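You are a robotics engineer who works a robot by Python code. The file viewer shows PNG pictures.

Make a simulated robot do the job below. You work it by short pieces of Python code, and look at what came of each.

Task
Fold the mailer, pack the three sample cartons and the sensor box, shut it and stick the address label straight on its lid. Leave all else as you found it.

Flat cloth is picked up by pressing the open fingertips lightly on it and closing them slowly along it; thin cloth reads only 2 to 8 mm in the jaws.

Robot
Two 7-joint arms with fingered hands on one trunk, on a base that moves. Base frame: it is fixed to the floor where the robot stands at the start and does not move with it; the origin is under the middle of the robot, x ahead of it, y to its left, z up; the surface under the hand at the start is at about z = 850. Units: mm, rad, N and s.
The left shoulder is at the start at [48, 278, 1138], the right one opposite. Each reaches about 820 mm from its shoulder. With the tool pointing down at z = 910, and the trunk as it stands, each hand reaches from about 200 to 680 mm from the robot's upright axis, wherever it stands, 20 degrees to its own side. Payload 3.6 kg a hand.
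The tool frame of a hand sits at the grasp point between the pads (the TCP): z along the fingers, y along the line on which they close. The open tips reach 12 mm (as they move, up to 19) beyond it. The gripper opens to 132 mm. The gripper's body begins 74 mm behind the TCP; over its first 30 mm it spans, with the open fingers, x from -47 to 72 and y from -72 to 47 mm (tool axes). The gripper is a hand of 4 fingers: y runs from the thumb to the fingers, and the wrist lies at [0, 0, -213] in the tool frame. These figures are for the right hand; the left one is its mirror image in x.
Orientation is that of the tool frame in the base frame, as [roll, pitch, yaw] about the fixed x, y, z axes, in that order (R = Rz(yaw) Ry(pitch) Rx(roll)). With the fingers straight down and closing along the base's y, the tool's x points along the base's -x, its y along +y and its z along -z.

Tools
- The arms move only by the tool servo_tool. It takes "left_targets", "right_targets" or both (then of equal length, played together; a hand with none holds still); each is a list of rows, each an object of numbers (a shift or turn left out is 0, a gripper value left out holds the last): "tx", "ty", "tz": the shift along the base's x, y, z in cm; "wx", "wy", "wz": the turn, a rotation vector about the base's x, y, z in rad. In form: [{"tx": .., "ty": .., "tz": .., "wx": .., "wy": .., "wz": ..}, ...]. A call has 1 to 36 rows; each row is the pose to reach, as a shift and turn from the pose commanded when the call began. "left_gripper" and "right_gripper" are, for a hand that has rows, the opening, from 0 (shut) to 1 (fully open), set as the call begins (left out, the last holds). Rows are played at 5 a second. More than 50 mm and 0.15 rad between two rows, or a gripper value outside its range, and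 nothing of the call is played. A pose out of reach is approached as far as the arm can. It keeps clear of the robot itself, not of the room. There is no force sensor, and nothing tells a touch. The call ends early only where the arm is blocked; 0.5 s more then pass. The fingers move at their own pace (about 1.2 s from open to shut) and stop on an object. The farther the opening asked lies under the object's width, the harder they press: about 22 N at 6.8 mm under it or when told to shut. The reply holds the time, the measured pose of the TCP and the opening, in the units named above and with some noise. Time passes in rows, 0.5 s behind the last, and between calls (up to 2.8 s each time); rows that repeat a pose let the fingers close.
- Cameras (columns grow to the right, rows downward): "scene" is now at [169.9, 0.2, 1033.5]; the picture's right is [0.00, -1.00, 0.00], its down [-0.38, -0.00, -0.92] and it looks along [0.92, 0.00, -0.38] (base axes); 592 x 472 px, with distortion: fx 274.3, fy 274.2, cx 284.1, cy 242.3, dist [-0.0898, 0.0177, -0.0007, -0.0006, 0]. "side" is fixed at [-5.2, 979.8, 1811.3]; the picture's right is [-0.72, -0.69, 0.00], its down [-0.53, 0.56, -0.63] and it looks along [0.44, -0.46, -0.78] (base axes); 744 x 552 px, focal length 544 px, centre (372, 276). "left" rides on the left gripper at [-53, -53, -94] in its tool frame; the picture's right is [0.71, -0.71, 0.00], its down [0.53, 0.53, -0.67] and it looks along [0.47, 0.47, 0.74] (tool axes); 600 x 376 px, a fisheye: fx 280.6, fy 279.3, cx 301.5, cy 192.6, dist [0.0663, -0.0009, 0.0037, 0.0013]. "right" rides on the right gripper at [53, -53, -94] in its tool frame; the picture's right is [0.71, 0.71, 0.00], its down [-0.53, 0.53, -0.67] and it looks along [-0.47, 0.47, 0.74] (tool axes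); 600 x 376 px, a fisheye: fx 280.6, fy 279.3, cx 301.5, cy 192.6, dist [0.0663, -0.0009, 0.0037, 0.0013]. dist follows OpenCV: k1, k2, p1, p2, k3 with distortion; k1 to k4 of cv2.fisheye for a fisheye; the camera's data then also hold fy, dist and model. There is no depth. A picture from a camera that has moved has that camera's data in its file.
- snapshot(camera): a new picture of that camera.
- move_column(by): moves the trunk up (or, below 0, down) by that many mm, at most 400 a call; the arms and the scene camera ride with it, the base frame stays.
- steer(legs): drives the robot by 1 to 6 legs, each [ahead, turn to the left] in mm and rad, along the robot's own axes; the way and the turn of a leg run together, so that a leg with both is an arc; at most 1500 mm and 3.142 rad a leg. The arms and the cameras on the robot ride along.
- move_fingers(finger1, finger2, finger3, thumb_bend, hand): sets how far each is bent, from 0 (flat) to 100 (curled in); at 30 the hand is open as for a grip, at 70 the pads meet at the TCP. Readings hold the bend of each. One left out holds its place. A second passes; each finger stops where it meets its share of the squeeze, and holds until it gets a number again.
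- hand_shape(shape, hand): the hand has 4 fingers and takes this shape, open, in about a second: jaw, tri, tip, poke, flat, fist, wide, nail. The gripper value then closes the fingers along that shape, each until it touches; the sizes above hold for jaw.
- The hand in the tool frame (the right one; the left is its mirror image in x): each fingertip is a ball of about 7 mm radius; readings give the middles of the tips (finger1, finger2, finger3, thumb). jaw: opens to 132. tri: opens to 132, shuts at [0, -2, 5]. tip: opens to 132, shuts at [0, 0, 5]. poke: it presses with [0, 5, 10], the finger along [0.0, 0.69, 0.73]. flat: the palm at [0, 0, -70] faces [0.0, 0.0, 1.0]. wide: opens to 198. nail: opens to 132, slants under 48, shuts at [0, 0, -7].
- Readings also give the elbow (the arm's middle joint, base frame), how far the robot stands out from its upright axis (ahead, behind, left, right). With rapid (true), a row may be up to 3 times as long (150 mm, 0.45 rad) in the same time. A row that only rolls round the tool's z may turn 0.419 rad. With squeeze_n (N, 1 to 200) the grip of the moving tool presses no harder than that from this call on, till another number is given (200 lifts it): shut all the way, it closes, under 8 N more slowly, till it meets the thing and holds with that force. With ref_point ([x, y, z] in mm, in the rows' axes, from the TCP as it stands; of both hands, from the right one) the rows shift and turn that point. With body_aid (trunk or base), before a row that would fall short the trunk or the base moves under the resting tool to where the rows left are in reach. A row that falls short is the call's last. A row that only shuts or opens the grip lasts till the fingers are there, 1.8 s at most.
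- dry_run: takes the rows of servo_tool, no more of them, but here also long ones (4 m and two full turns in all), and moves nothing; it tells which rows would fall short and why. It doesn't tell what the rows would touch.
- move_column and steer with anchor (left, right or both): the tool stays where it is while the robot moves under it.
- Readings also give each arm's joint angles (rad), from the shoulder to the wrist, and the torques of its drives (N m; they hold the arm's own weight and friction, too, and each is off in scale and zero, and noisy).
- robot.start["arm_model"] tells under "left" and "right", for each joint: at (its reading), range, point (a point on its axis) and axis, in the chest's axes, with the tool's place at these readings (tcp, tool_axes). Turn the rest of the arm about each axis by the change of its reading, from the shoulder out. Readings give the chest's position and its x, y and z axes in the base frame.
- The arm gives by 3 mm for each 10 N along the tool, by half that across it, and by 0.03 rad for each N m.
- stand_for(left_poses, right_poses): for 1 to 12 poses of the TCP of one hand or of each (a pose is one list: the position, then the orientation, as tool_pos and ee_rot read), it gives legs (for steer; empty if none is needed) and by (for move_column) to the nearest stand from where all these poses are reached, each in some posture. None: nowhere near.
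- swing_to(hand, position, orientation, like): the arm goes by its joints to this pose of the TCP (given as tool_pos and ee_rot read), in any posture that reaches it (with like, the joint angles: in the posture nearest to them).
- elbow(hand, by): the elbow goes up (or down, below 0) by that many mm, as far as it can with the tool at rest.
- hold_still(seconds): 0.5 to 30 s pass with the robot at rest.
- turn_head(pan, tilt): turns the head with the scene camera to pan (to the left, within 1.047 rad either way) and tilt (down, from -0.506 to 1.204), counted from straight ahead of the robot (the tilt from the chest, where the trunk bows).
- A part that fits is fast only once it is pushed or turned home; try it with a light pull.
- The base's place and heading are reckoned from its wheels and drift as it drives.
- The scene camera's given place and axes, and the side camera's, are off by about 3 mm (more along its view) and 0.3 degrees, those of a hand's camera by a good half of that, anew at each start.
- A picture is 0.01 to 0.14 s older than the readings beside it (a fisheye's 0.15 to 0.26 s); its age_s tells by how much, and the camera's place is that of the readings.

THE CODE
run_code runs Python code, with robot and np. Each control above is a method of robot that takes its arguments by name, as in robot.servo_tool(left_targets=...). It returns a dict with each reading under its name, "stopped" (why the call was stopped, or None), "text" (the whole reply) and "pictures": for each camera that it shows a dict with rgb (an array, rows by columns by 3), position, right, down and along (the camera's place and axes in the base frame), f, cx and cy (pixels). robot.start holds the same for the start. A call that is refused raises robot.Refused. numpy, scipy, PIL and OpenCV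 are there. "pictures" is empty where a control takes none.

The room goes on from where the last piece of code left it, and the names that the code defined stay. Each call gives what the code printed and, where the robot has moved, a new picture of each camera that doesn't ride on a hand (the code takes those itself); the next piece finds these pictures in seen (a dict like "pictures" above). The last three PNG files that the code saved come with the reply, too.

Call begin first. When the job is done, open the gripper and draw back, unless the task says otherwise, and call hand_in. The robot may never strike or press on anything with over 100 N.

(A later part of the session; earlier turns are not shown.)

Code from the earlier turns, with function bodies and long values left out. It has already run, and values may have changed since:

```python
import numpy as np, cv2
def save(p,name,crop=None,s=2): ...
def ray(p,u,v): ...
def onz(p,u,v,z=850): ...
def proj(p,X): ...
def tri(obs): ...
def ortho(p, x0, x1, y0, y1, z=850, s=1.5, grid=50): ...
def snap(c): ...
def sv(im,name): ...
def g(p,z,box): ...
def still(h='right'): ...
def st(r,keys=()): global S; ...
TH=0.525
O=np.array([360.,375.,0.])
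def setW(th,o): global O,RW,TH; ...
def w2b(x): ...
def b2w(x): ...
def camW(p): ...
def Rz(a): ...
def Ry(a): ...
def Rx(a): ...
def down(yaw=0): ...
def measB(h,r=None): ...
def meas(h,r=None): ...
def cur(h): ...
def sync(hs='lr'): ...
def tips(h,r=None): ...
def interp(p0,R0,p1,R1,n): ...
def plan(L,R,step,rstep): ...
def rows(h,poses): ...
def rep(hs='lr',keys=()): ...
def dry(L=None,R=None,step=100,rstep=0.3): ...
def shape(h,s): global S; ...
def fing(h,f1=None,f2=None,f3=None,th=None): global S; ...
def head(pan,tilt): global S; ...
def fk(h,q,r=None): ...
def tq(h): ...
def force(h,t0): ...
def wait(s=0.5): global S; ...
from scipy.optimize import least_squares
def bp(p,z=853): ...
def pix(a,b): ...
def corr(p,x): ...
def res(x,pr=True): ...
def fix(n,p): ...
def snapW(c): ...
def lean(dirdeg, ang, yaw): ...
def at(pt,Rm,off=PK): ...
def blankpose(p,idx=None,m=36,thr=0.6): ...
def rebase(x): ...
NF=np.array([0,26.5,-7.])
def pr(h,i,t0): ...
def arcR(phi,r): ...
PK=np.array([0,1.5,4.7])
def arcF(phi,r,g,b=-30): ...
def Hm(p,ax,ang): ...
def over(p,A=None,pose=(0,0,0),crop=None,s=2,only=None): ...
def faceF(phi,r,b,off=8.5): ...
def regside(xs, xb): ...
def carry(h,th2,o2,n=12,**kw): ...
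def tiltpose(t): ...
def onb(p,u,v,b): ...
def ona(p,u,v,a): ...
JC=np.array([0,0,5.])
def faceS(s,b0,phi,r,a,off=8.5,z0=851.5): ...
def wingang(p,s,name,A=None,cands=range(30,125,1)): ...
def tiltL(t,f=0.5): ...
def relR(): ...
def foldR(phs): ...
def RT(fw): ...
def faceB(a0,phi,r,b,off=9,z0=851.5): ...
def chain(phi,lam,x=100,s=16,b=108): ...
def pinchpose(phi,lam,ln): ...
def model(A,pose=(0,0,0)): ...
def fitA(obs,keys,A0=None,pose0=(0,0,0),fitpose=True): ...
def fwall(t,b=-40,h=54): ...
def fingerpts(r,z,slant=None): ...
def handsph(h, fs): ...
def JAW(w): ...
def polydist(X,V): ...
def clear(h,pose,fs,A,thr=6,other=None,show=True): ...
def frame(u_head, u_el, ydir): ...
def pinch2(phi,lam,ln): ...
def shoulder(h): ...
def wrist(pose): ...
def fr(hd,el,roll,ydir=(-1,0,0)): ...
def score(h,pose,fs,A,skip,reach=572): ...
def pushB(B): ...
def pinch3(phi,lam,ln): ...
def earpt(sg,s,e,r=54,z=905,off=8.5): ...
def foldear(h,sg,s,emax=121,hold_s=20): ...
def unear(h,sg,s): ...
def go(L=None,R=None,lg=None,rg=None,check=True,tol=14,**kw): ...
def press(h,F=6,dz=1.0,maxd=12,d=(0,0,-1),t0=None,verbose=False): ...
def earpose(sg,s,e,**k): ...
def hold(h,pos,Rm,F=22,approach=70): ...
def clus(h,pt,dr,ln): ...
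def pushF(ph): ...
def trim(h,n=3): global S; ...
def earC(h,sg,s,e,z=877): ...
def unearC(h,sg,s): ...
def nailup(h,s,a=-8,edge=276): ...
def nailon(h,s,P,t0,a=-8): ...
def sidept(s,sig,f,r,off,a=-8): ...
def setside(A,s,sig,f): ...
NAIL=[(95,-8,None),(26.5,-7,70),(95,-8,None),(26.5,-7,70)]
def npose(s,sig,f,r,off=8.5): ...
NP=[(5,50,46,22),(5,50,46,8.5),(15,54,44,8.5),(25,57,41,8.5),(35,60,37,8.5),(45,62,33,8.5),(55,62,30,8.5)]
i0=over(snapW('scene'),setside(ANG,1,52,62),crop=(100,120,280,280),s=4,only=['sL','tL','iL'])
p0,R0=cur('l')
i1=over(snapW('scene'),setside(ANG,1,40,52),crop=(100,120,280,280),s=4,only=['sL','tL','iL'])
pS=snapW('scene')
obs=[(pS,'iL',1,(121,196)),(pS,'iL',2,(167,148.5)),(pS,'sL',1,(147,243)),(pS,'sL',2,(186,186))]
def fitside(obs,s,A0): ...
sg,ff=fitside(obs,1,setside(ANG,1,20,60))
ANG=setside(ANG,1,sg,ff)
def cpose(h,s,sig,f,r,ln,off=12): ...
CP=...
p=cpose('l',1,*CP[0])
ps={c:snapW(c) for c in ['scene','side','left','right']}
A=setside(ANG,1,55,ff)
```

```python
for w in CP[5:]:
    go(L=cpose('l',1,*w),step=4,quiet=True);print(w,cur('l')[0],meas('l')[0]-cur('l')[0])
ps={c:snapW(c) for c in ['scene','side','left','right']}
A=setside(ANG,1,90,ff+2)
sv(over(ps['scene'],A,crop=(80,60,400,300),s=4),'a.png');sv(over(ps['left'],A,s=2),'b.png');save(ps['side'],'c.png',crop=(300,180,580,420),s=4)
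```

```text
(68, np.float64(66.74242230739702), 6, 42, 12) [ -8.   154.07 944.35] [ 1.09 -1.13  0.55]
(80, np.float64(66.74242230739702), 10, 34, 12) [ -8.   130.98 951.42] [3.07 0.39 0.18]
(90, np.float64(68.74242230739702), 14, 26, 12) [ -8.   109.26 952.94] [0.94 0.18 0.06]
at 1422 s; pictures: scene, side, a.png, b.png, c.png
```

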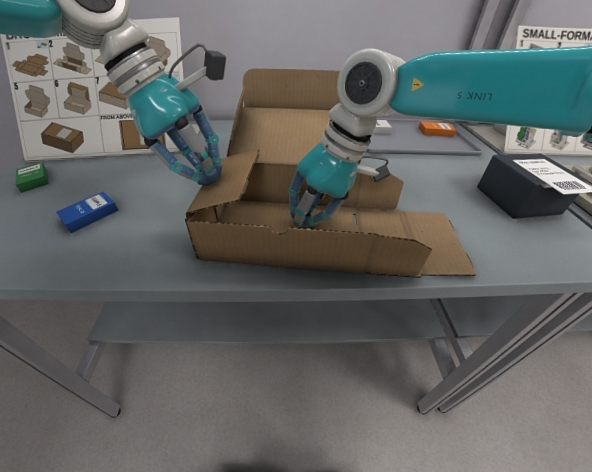

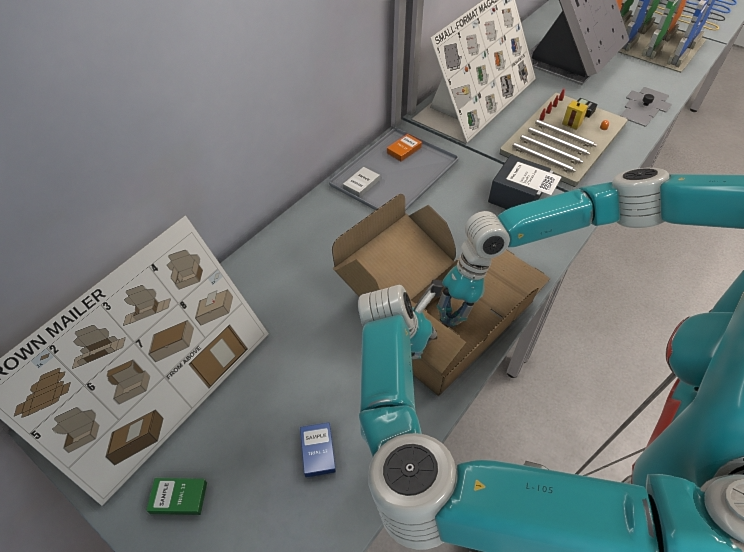

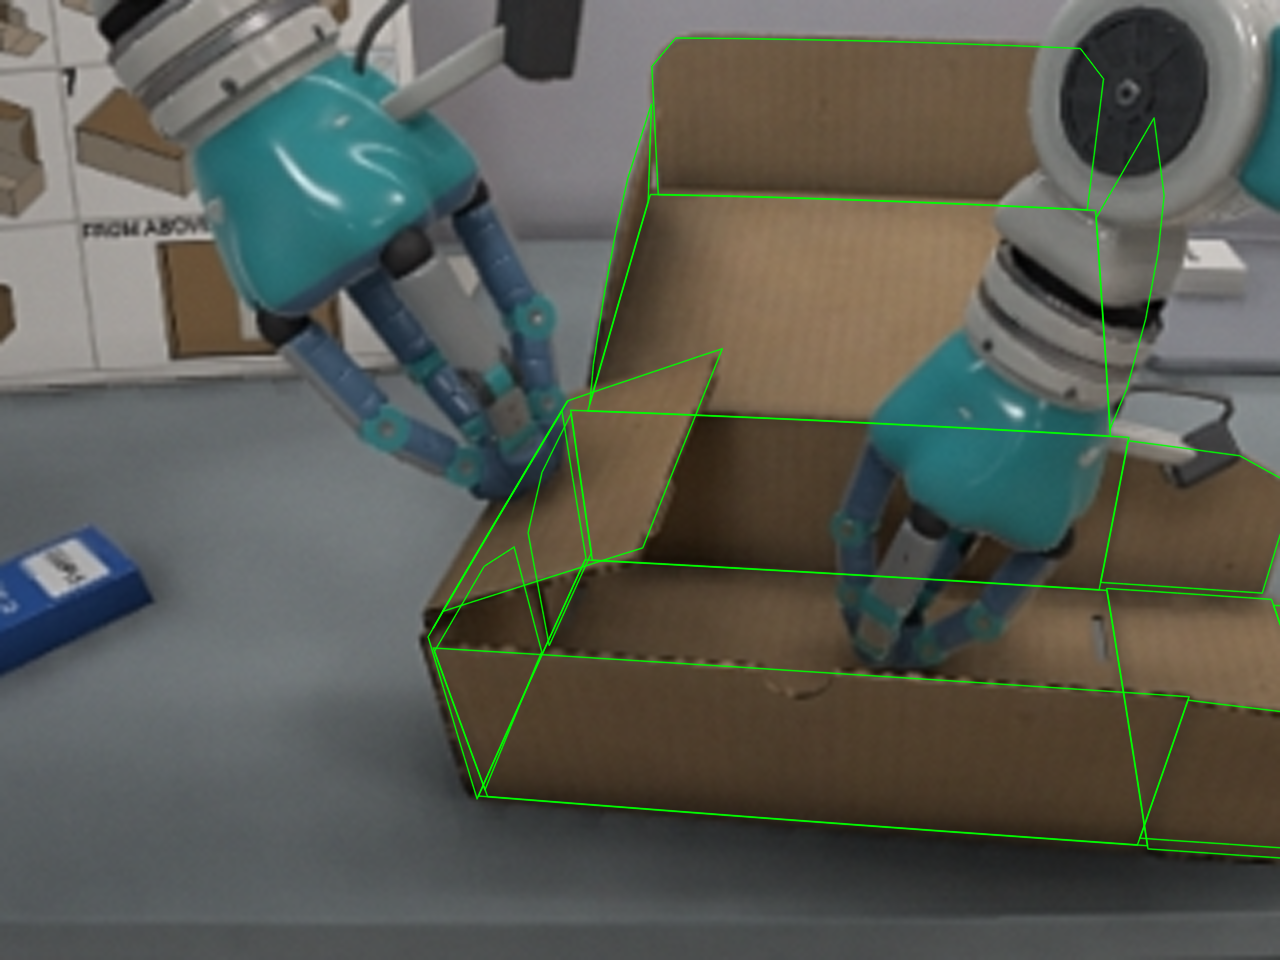

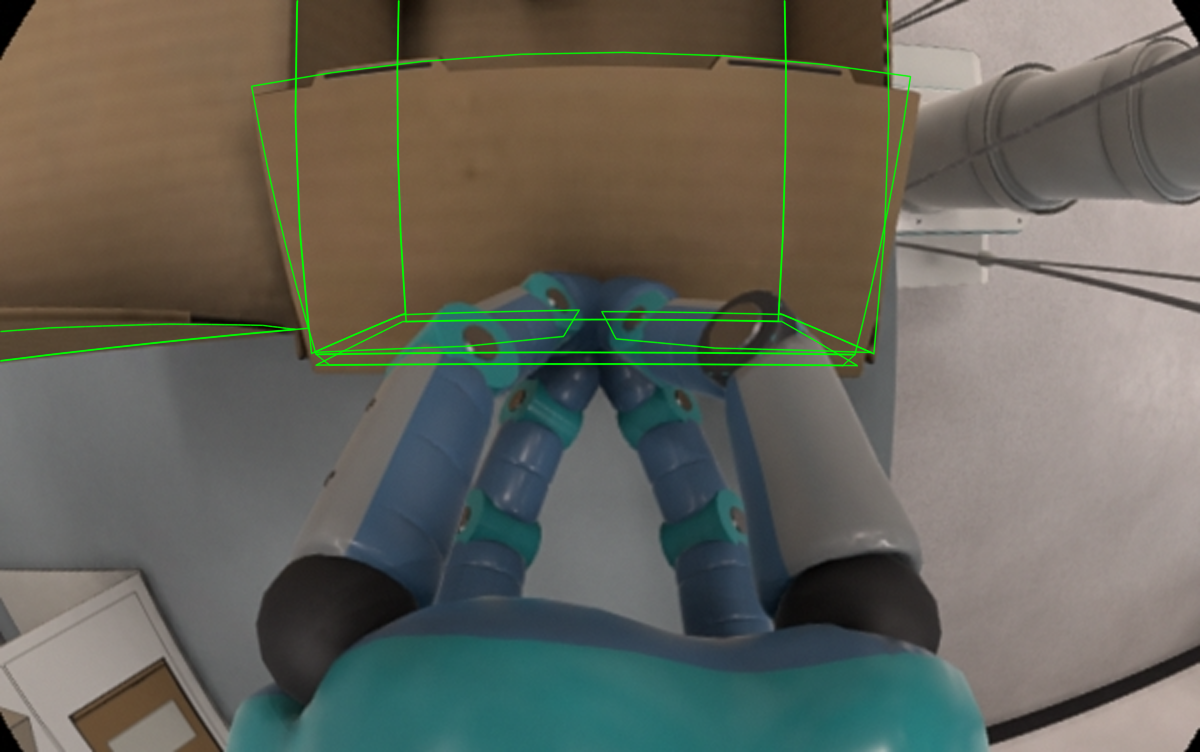

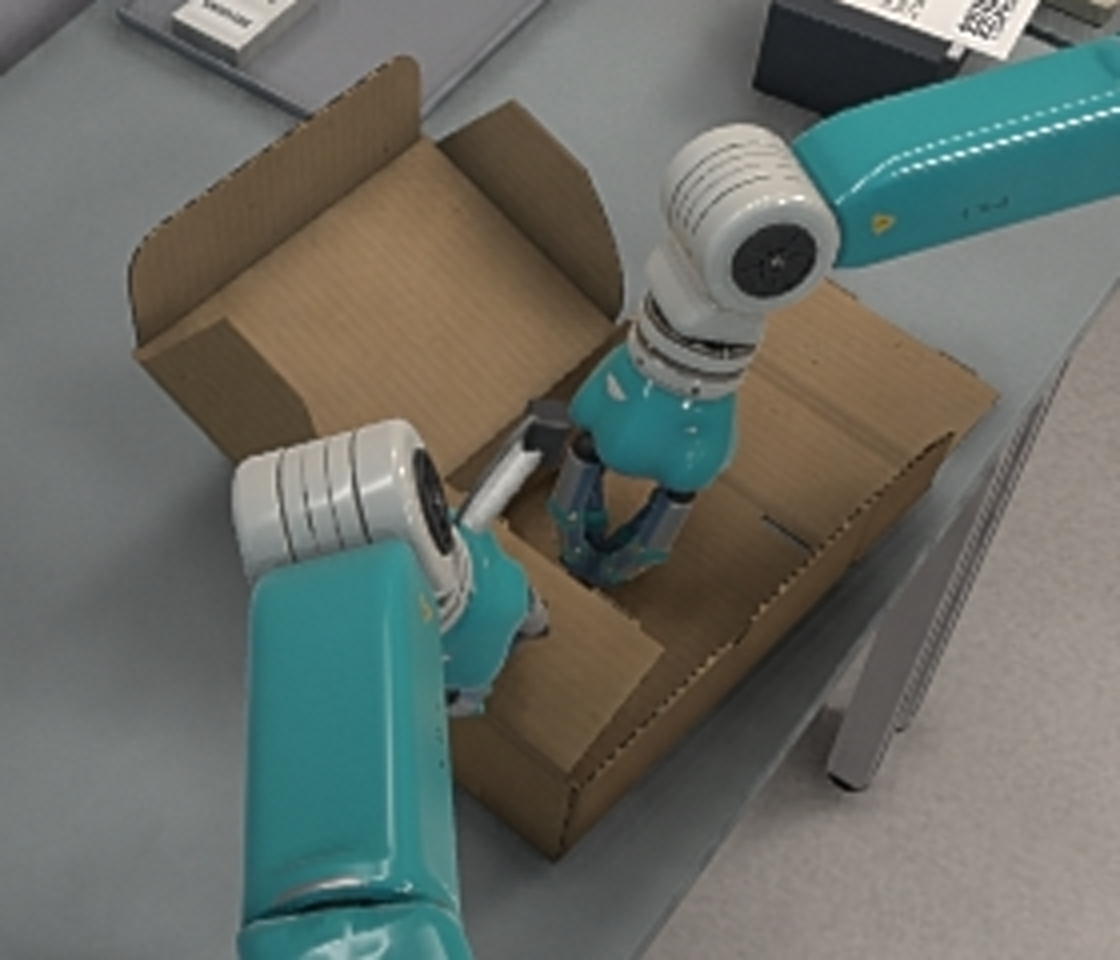

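```python
CP2=[(90,73,26,20,12),(90,82,38,12,12),(90,92,45,6,12),(90,105,46,0,12),(90,118,46,0,12),(90,130,48,0,12),(90,140,50,0,12)]
for w in CP2:
    p=cpose('l',1,*w);print(w,p[0]);clear('l',p,JAW(0),setside(ANG,1,w[0],w[1]),thr=6,other=('r',cur('r'),JAW(0)))
t0l=tq('l')
for w in CP2[:4]:
    go(L=cpose('l',1,*w),step=4,quiet=True);print(w,cur('l')[0],meas('l')[0]-cur('l')[0],force('l',t0l))
ps={c:snapW(c) for c in ['scene','side','left','right']}
A=setside(ANG,1,90,105)
sv(over(ps['scene'],A,crop=(80,60,400,300),s=4),'a.png');sv(over(ps['left'],A,s=2),'b.png');save(ps['side'],'c.png',crop=(300,180,580,420),s=4)
```

```text
(90, 73, 26, 20, 12) [ -8.    95.89 955.8 ]
    {'f2tip/iL': 2.6, 'f3tip/iL': 2.6, 'thtip/iL': 3.2, 'f1tip/iL': 3.2}
(90, 82, 38, 12, 12) [ -8.    80.16 953.72]
    {'f2tip/iL': 2.5, 'f3tip/iL': 2.5, 'thtip/iL': 3.2, 'f1tip/iL': 3.2}
(90, 92, 45, 6, 12) [ -8.    69.74 946.6 ]
    {'f2tip/iL': 2.1, 'f3tip/iL': 2.1, 'thtip/iL': 3.5, 'f1tip/iL': 3.5}
(90, 105, 46, 0, 12) [ -8.    66.51 935.25]
    {'f2tip/iL': 1.4, 'f3tip/iL': 1.4, 'thtip/iL': 4.0, 'f1tip/iL': 4.0, 'cam/hand': 5.6}
(90, 118, 46, 0, 12) [ -8.    67.32 923.86]
    {'f2tip/iL': 0.3, 'f3tip/iL': 0.3, 'thtip/iL': 5.0, 'f1tip/iL': 5.0}
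(90, 130, 48, 0, 12) [ -8.    68.72 912.51]
    {'f2tip/iL': -0.6, 'f3tip/iL': -0.6, 'f3/iL': 2.4, 'f2/iL': 2.4, 'thtip/iL': 5.8, 'f1tip/iL': 5.8}
(90, 140, 50, 0, 12) [ -8.    71.62 902.98]
    {'f2tip/iL': -1.8, 'f3tip/iL': -1.8, 'f3/iL': -0.8, 'f2/iL': -0.8}
(90, 73, 26, 20, 12) [ -8.    95.89 955.8 ] [ 2.05 -0.04  0.2 ] [ 0.05 -0.13  0.47]
(90, 82, 38, 12, 12) [ -8.    80.16 953.72] [ 1.58 -0.81 -0.22] [-0.66  0.04  0.32]
(90, 92, 45, 6, 12) [ -8.    69.74 946.6 ] [-0.14 -0.   -0.3 ] [-0.63 -0.1   0.33]
(90, 105, 46, 0, 12) [ -8.    66.51 935.25] [ 0.3  -1.37  0.75] [-1.57 -0.97  0.94]
at 1427 s; pictures: scene, side, a.png, b.png, c.png
```

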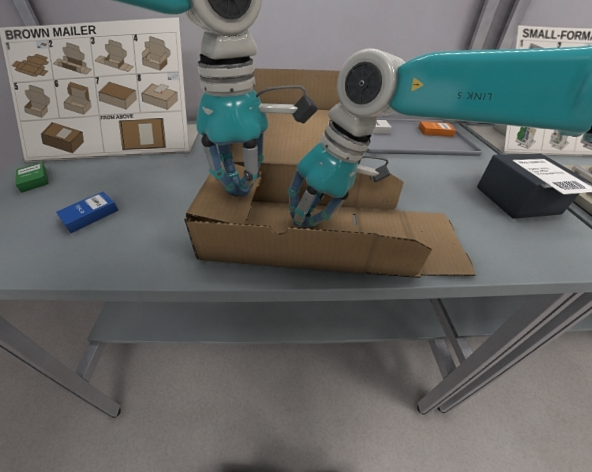

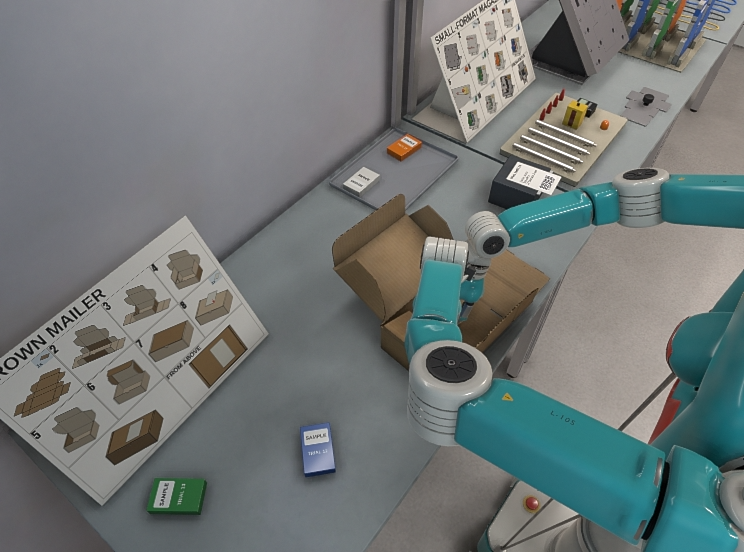

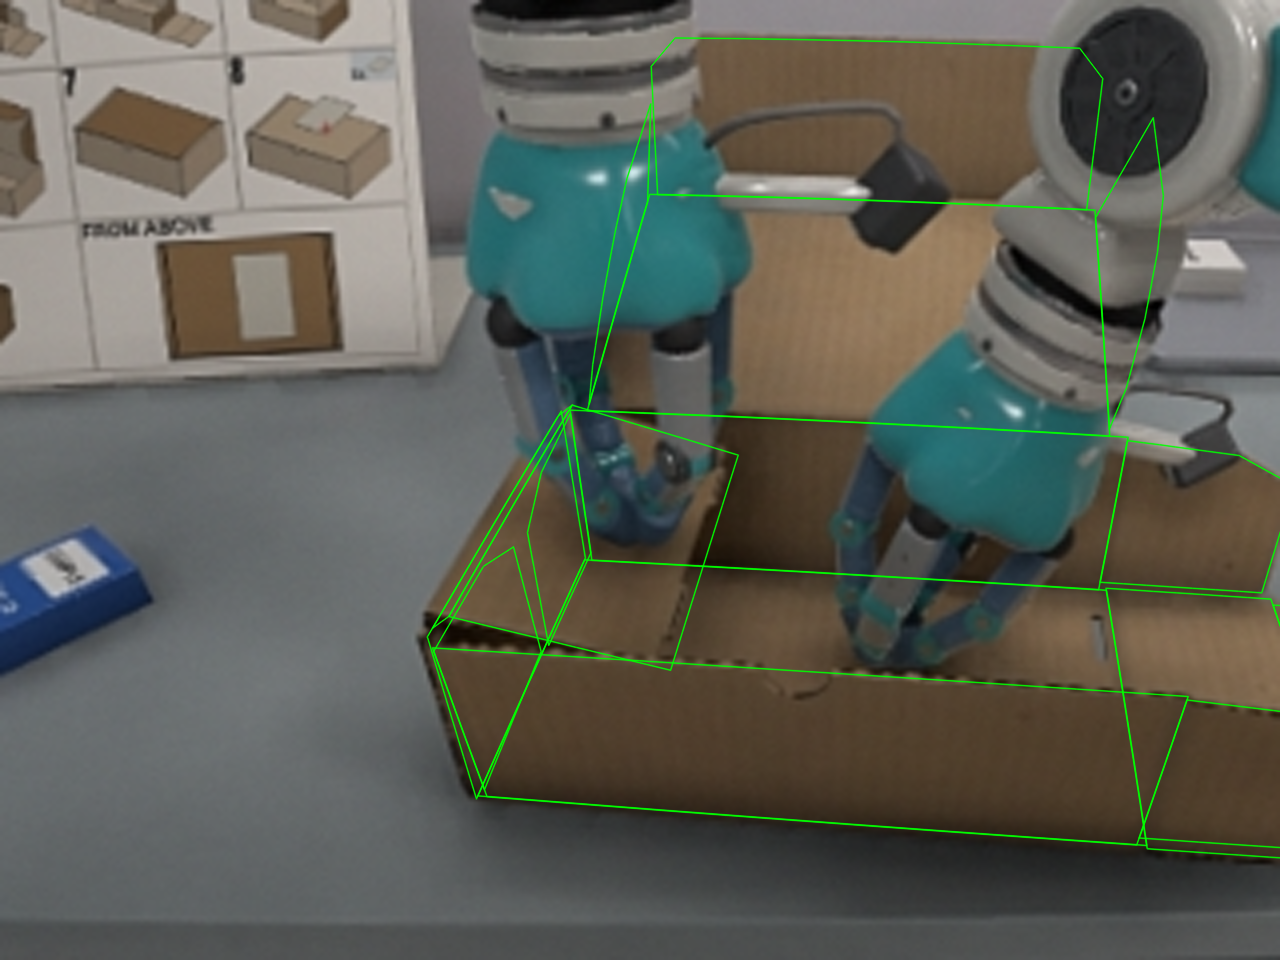

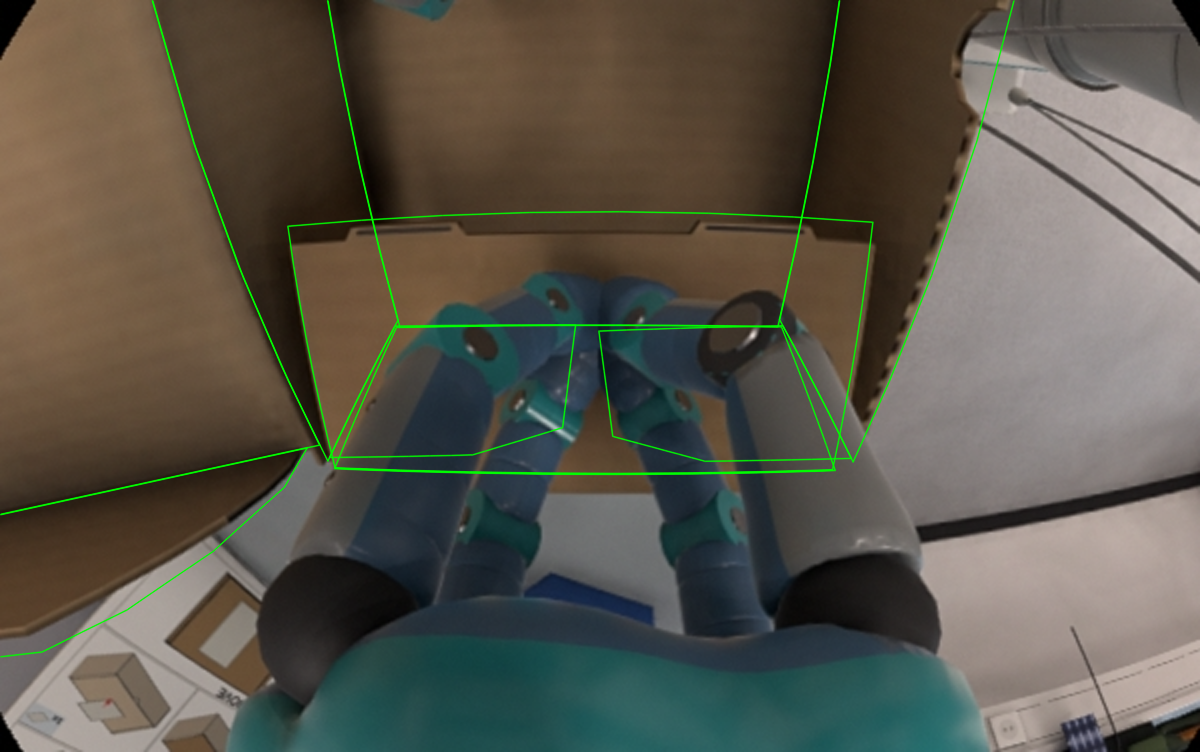

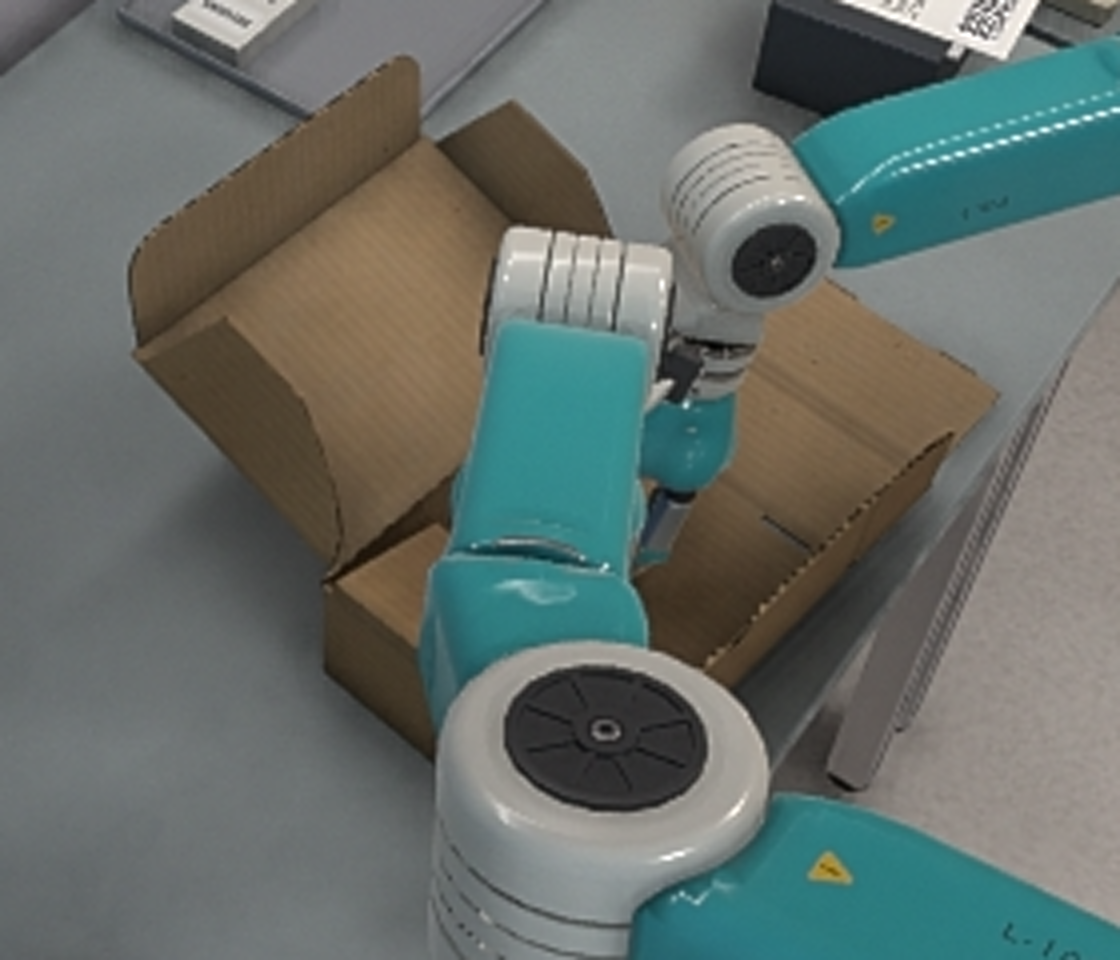

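```python
for w in CP2[4:]:
    go(L=cpose('l',1,*w),step=3,quiet=True);print(w,cur('l')[0],meas('l')[0]-cur('l')[0],force('l',t0l))
ps={c:snapW(c) for c in ['scene','side','left','right']}
A=setside(ANG,1,90,140)
sv(over(ps['scene'],A,crop=(140,100,340,280),s=6),'a.png');sv(over(ps['left'],A,s=2),'b.png');save(ps['right'],'c.png',s=2)
```

```text
(90, 118, 46, 0, 12) [ -8.    67.32 923.86] [ 2.29 -1.67  0.94] [-0.53 -0.36  2.  ]
(90, 130, 48, 0, 12) [ -8.    68.72 912.51] [ 1.37 -0.37  1.79] [-1.28 -0.75  2.71]
(90, 140, 50, 0, 12) [ -8.    71.62 902.98] [ 2.14  0.53 -0.98] [-1.08 -0.89  2.21]
at 1430 s; pictures: scene, side, a.png, b.png, c.png
```

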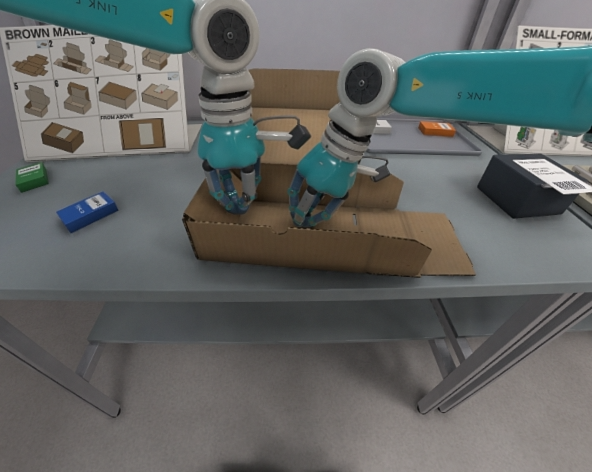

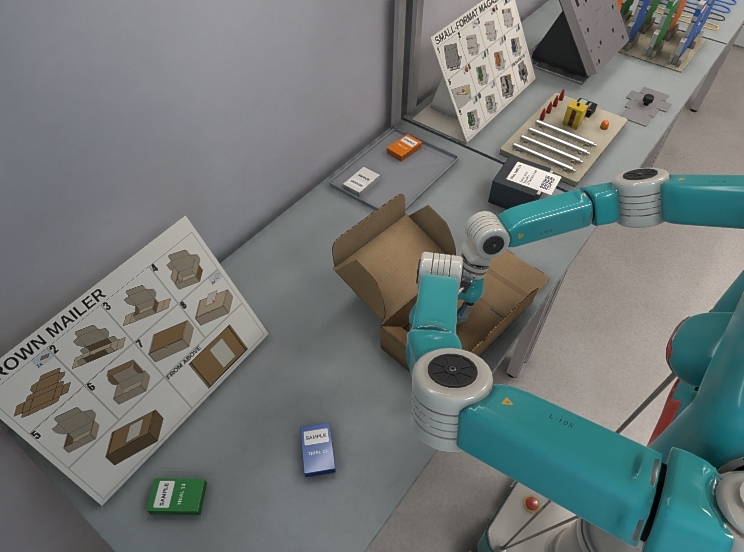

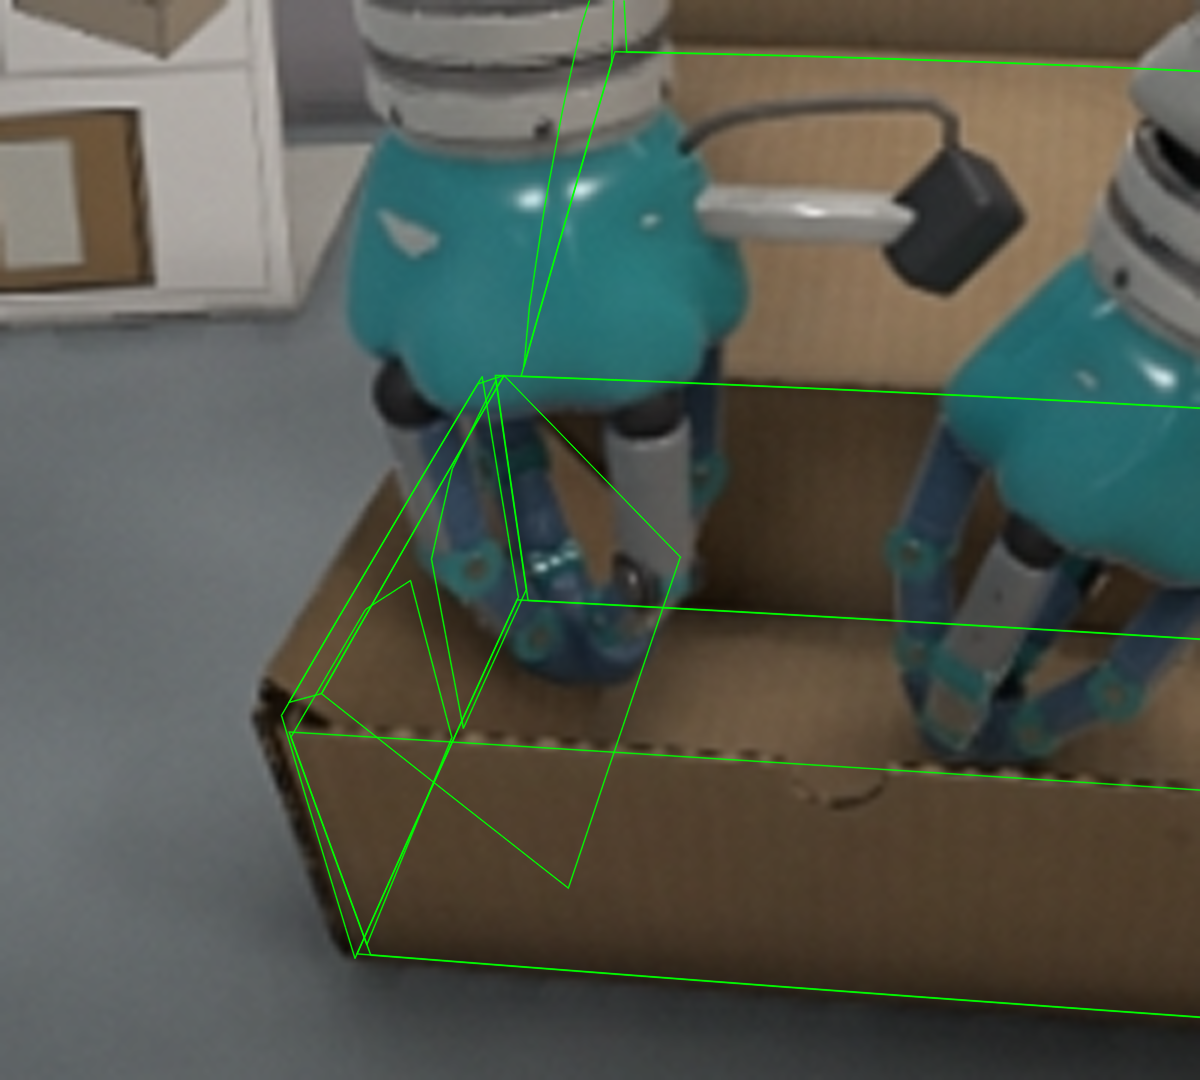

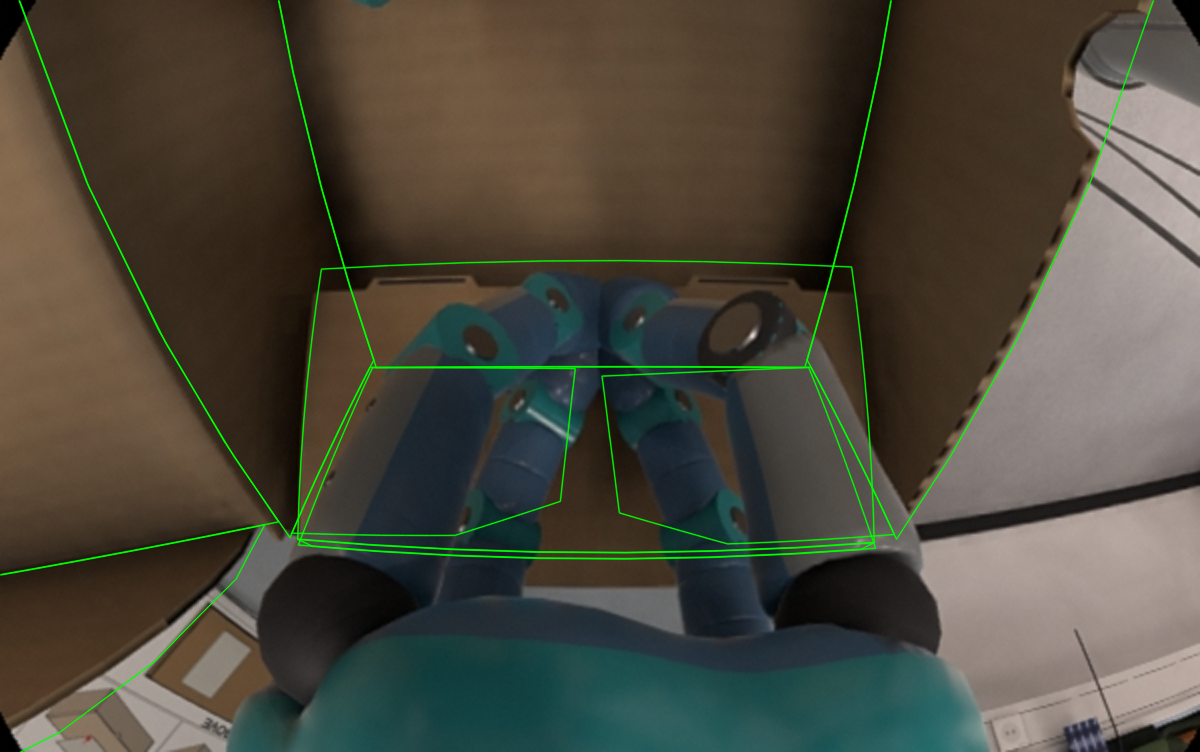

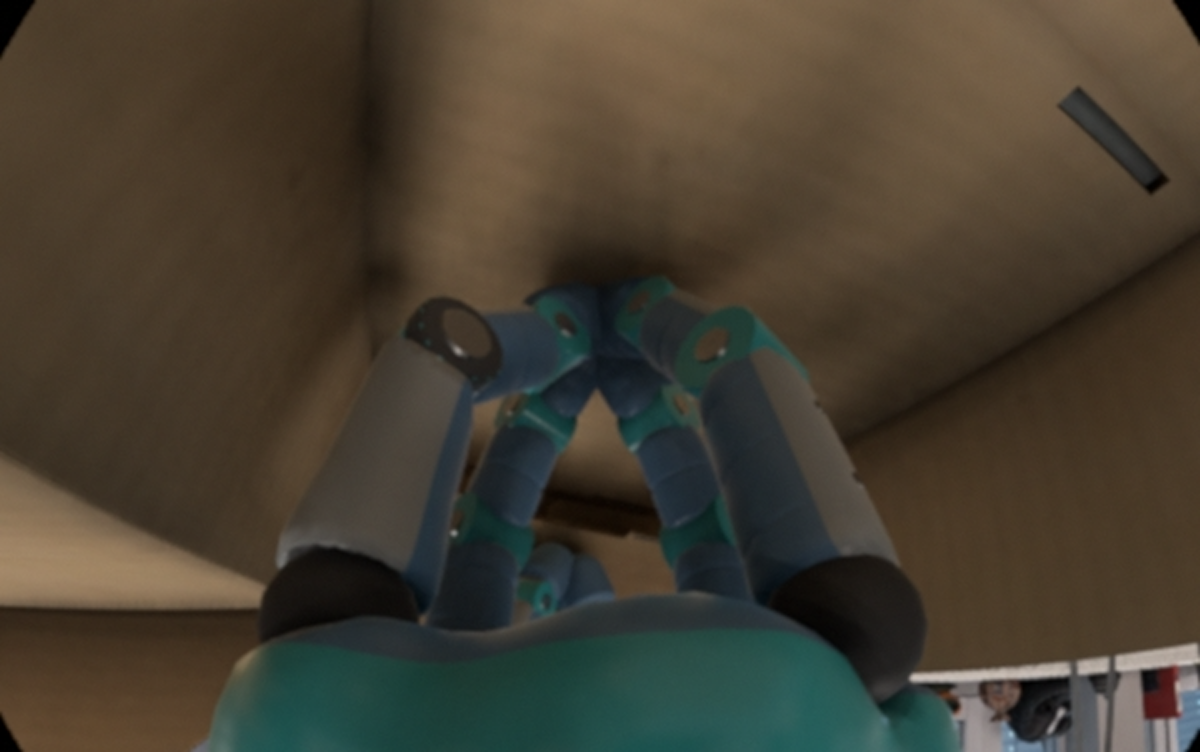

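```python
p0,R0=cur('l')
go(L=[(np.array([-8,73,896.]),R0),(np.array([-8,74,889.]),R0)],step=3,quiet=True);print(meas('l')[0]-cur('l')[0],force('l',t0l))
wait(22);print(force('l',t0l))
ps={c:snapW(c) for c in ['scene','left']}
sv(over(ps['scene'],setside(ANG,1,85,150),crop=(140,100,340,280),s=5),'a.png')
go(L=[(np.array([-8,70,905.]),R0),(np.array([-8,72,935.]),R0),(np.array([-8,85,975.]),R0)],step=6,quiet=True)
ps={c:snapW(c) for c in ['scene','left']}
A=setside(ANG,1,75,120)
sv(over(ps['scene'],A,crop=(140,100,340,280),s=5),'b.png');sv(over(ps['left'],A,s=2),'c.png')
```

```text
[ 2.13 -0.65  1.1 ] [-0.96 -1.37  3.75]
[-0.38 -1.69  1.08]
at 1457 s; pictures: scene, side, a.png, b.png, c.png
```

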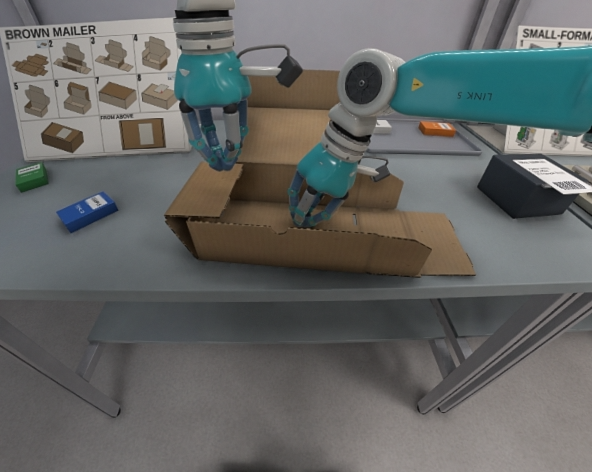

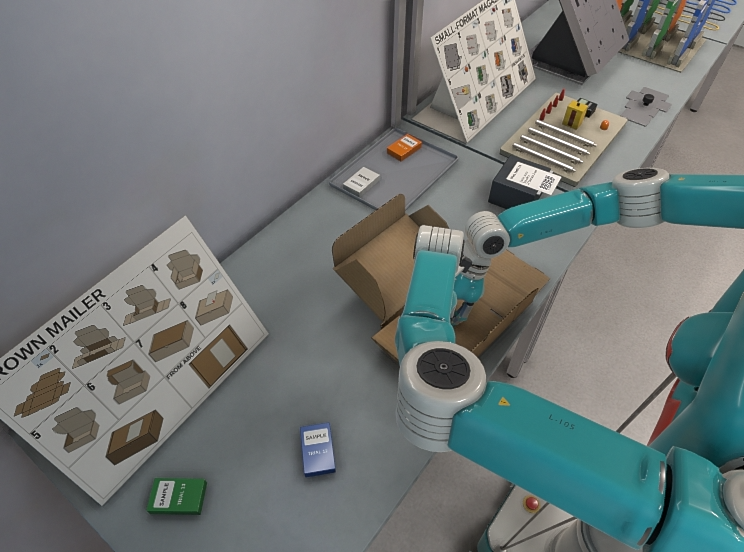

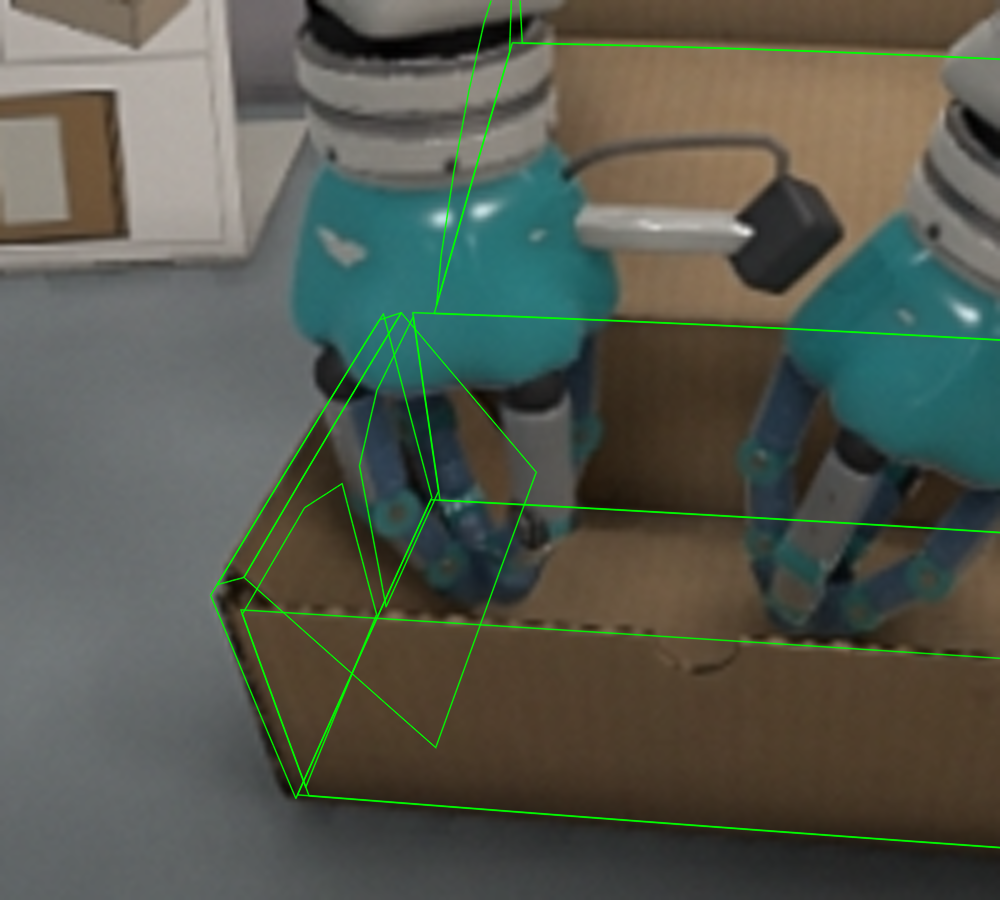

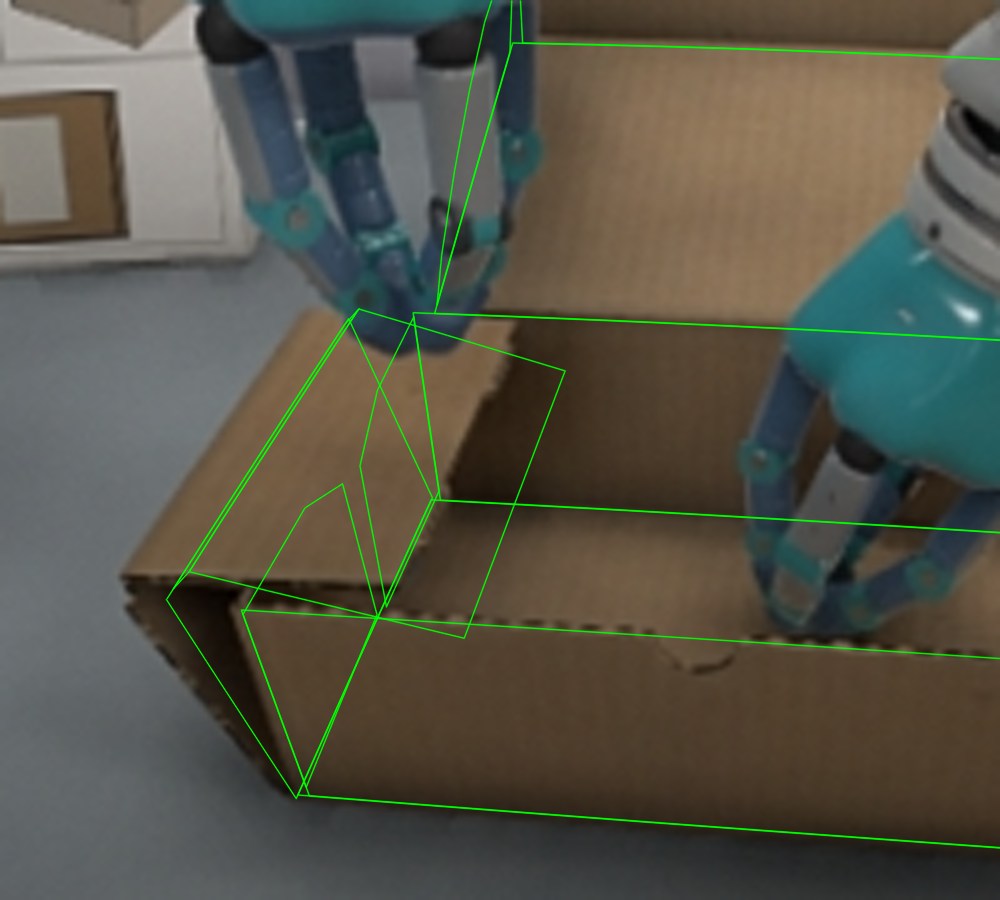

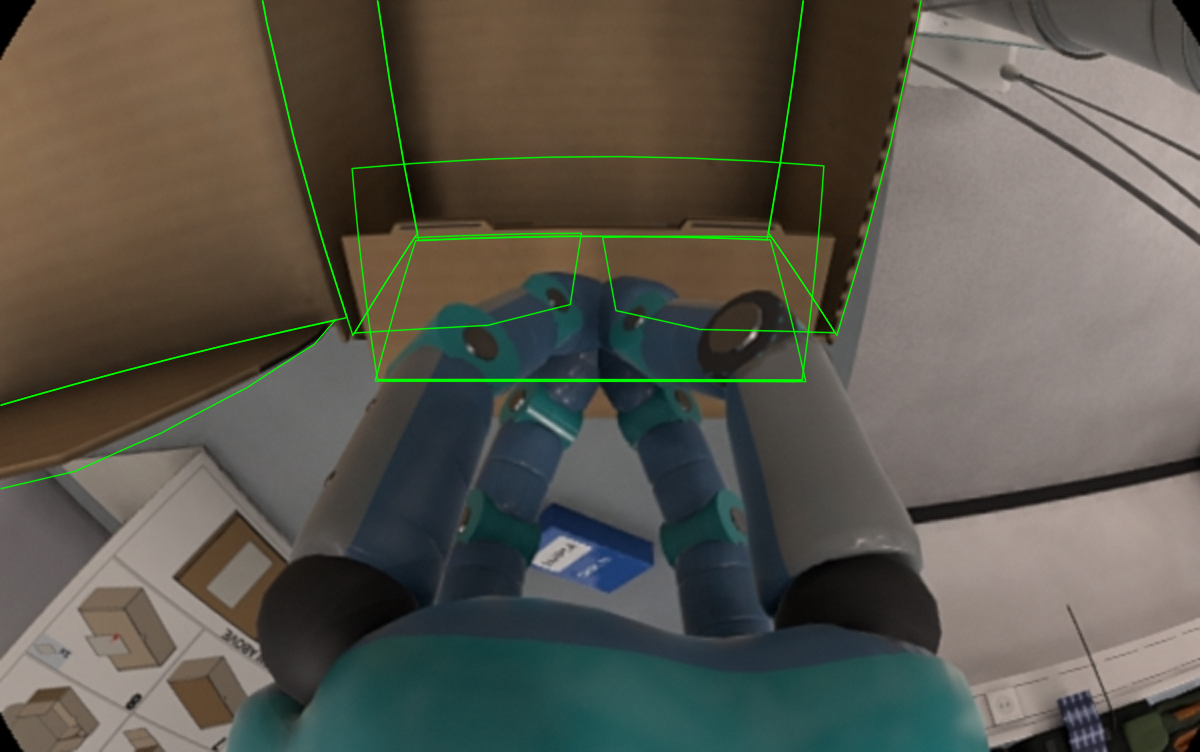

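```python
def spose(h,s,bo,zo,ln,g,a=-3):
    # outer tips' middle at (bo,zo); hand leans with the wrist outward
    Rm=lean(-90*s,ln,-90*s+(45 if h=='l' else 135));hw=0.707*(7+66*g);l=np.radians(ln)
    c=np.array([a,s*(bo-hw*np.cos(l)),zo+hw*np.sin(l)]);return at(c,Rm,JC)
SP=[((166,945,20,0.6),67,115),((163,916,20,0.6),67,115),((150,914,18,0.6),75,115),((140,913,12,0.6),82,115),((133,912,5,0.6),87,116),((133,903,0,0.6),87,128)]
for w,sg_,f_ in SP:
    p=spose('l',1,*w);print(w,p[0]);clear('l',p,JAW(132*w[3]),setside(ANG,1,sg_,f_),thr=6,other=('r',cur('r'),JAW(0)))
```

```text
(166, 945, 20, 0.6) [ -3.   136.75 960.97]
    {'f2tip/table': -1166.6, 'f3tip/table': -1166.6, 'f3/table': -1151.9, 'f2/table': -1151.9}
(163, 916, 20, 0.6) [ -3.   133.75 931.97]
    {'f2tip/table': -1195.6, 'f3tip/table': -1195.6, 'f3/table': -1180.9, 'f2/table': -1180.9}
(150, 914, 18, 0.6) [ -3.   120.21 928.94]
    {'f2tip/table': -1076.5, 'f3tip/table': -1076.5, 'f3/table': -1061.8, 'f2/table': -1061.8}
(140, 913, 12, 0.6) [ -3.   108.81 924.74]
    {'f2tip/table': -706.7, 'f3tip/table': -706.7, 'f3/table': -692.0, 'f2/table': -692.0}
(133, 912, 5, 0.6) [ -3.   100.61 919.85]
    {'f2tip/table': -264.7, 'f3tip/table': -264.7, 'f3/table': -250.4, 'f2/table': -250.4}
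(133, 903, 0, 0.6) [ -3.   100.05 908.  ]
    {}
at 1457 s; pictures: none, as the robot has not moved
```

```python
for w,sg_,f_ in SP:
    p=spose('l',1,*w);print(w,p[0]);clear('l',p,JAW(w[3]),setside(ANG,1,sg_,f_),thr=6,other=('r',cur('r'),JAW(0)))
go(L=spose('l',1,166,960,20,0.6),lg=0.6,step=15,quiet=True)
go(L=spose('l',1,*SP[0][0]),step=8,quiet=True);t0l=tq('l');print(tips('l'))
for w,sg_,f_ in SP[1:]:
    go(L=spose('l',1,*w),step=4,quiet=True);print(w,meas('l')[0]-cur('l')[0],force('l',t0l))
print(tips('l'))
ps={c:snapW(c) for c in ['scene','left']}
A=setside(ANG,1,87,128)
sv(over(ps['scene'],A,crop=(140,100,340,280),s=5),'b.png');sv(over(ps['left'],A,s=2),'c.png')
```

```text
(166, 945, 20, 0.6) [ -3.   136.75 960.97]
    {}
(163, 916, 20, 0.6) [ -3.   133.75 931.97]
    {'thtip/iL': 4.5, 'f1tip/iL': 4.5, 'f2tip/sL': 6.0, 'f3tip/sL': 6.0, 'f2tip/tL': 6.0, 'f3tip/tL': 6.0}
(150, 914, 18, 0.6) [ -3.   120.21 928.94]
    {'thtip/iL': 4.1, 'f1tip/iL': 4.1, 'f2tip/sL': 4.3, 'f3tip/sL': 4.3, 'f2tip/tL': 4.9, 'f3tip/tL': 4.9}
(140, 913, 12, 0.6) [ -3.   108.81 924.74]
    {'thtip/iL': 1.7, 'f1tip/iL': 1.7, 'f2tip/sL': 2.8, 'f3tip/sL': 2.8, 'f2tip/tL': 3.7, 'f3tip/tL': 3.7}
(133, 912, 5, 0.6) [ -3.   100.61 919.85]
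    {'thtip/iL': -1.1, 'f1tip/iL': -1.1, 'f2tip/sL': 1.3, 'f3tip/sL': 1.3, 'f2tip/tL': 2.8, 'f3tip/tL': 2.8, 'f3/sL': 3.9, 'f2/sL': 3.9, 'f3/tL': 3.9, 'f2/tL': 3.9}
(133, 903, 0, 0.6) [ -3.   100.05 908.  ]
    {'thtip/iL': -2.3, 'f1tip/iL': -2.3, 'f2tip/sL': 1.4, 'f3tip/sL': 1.4, 'f3/sL': 2.6, 'f2/sL': 2.6, 'f3/tL': 3.9, 'f2/tL': 3.9}
[[ 31.2  104.87 966.41]
 [ 31.58 165.8  943.  ]
 [-33.83 165.78 942.7 ]
 [-33.49 105.47 964.93]]
(163, 916, 20, 0.6) [0.44 0.93 0.13] [ 0.62 -0.67 -1.05]
(150, 914, 18, 0.6) [ 3.36 -0.61  0.56] [ 0.47  0.62 -1.01]
(140, 913, 12, 0.6) [ 1.75 -0.32 -0.94] [ 0.68  0.52 -0.47]
(133, 912, 5, 0.6) [ 1.02 -0.53  0.55] [ 0.94  0.56 -1.33]
(133, 903, 0, 0.6) [ 0.72 -0.67  0.8 ] [ 0.21 -0.06 -0.66]
[[ 29.93  66.23 903.89]
 [ 31.07 132.63 902.23]
 [-34.9  132.79 903.11]
 [-34.78  67.24 902.97]]
at 1466 s; pictures: scene, side, b.png, c.png
```

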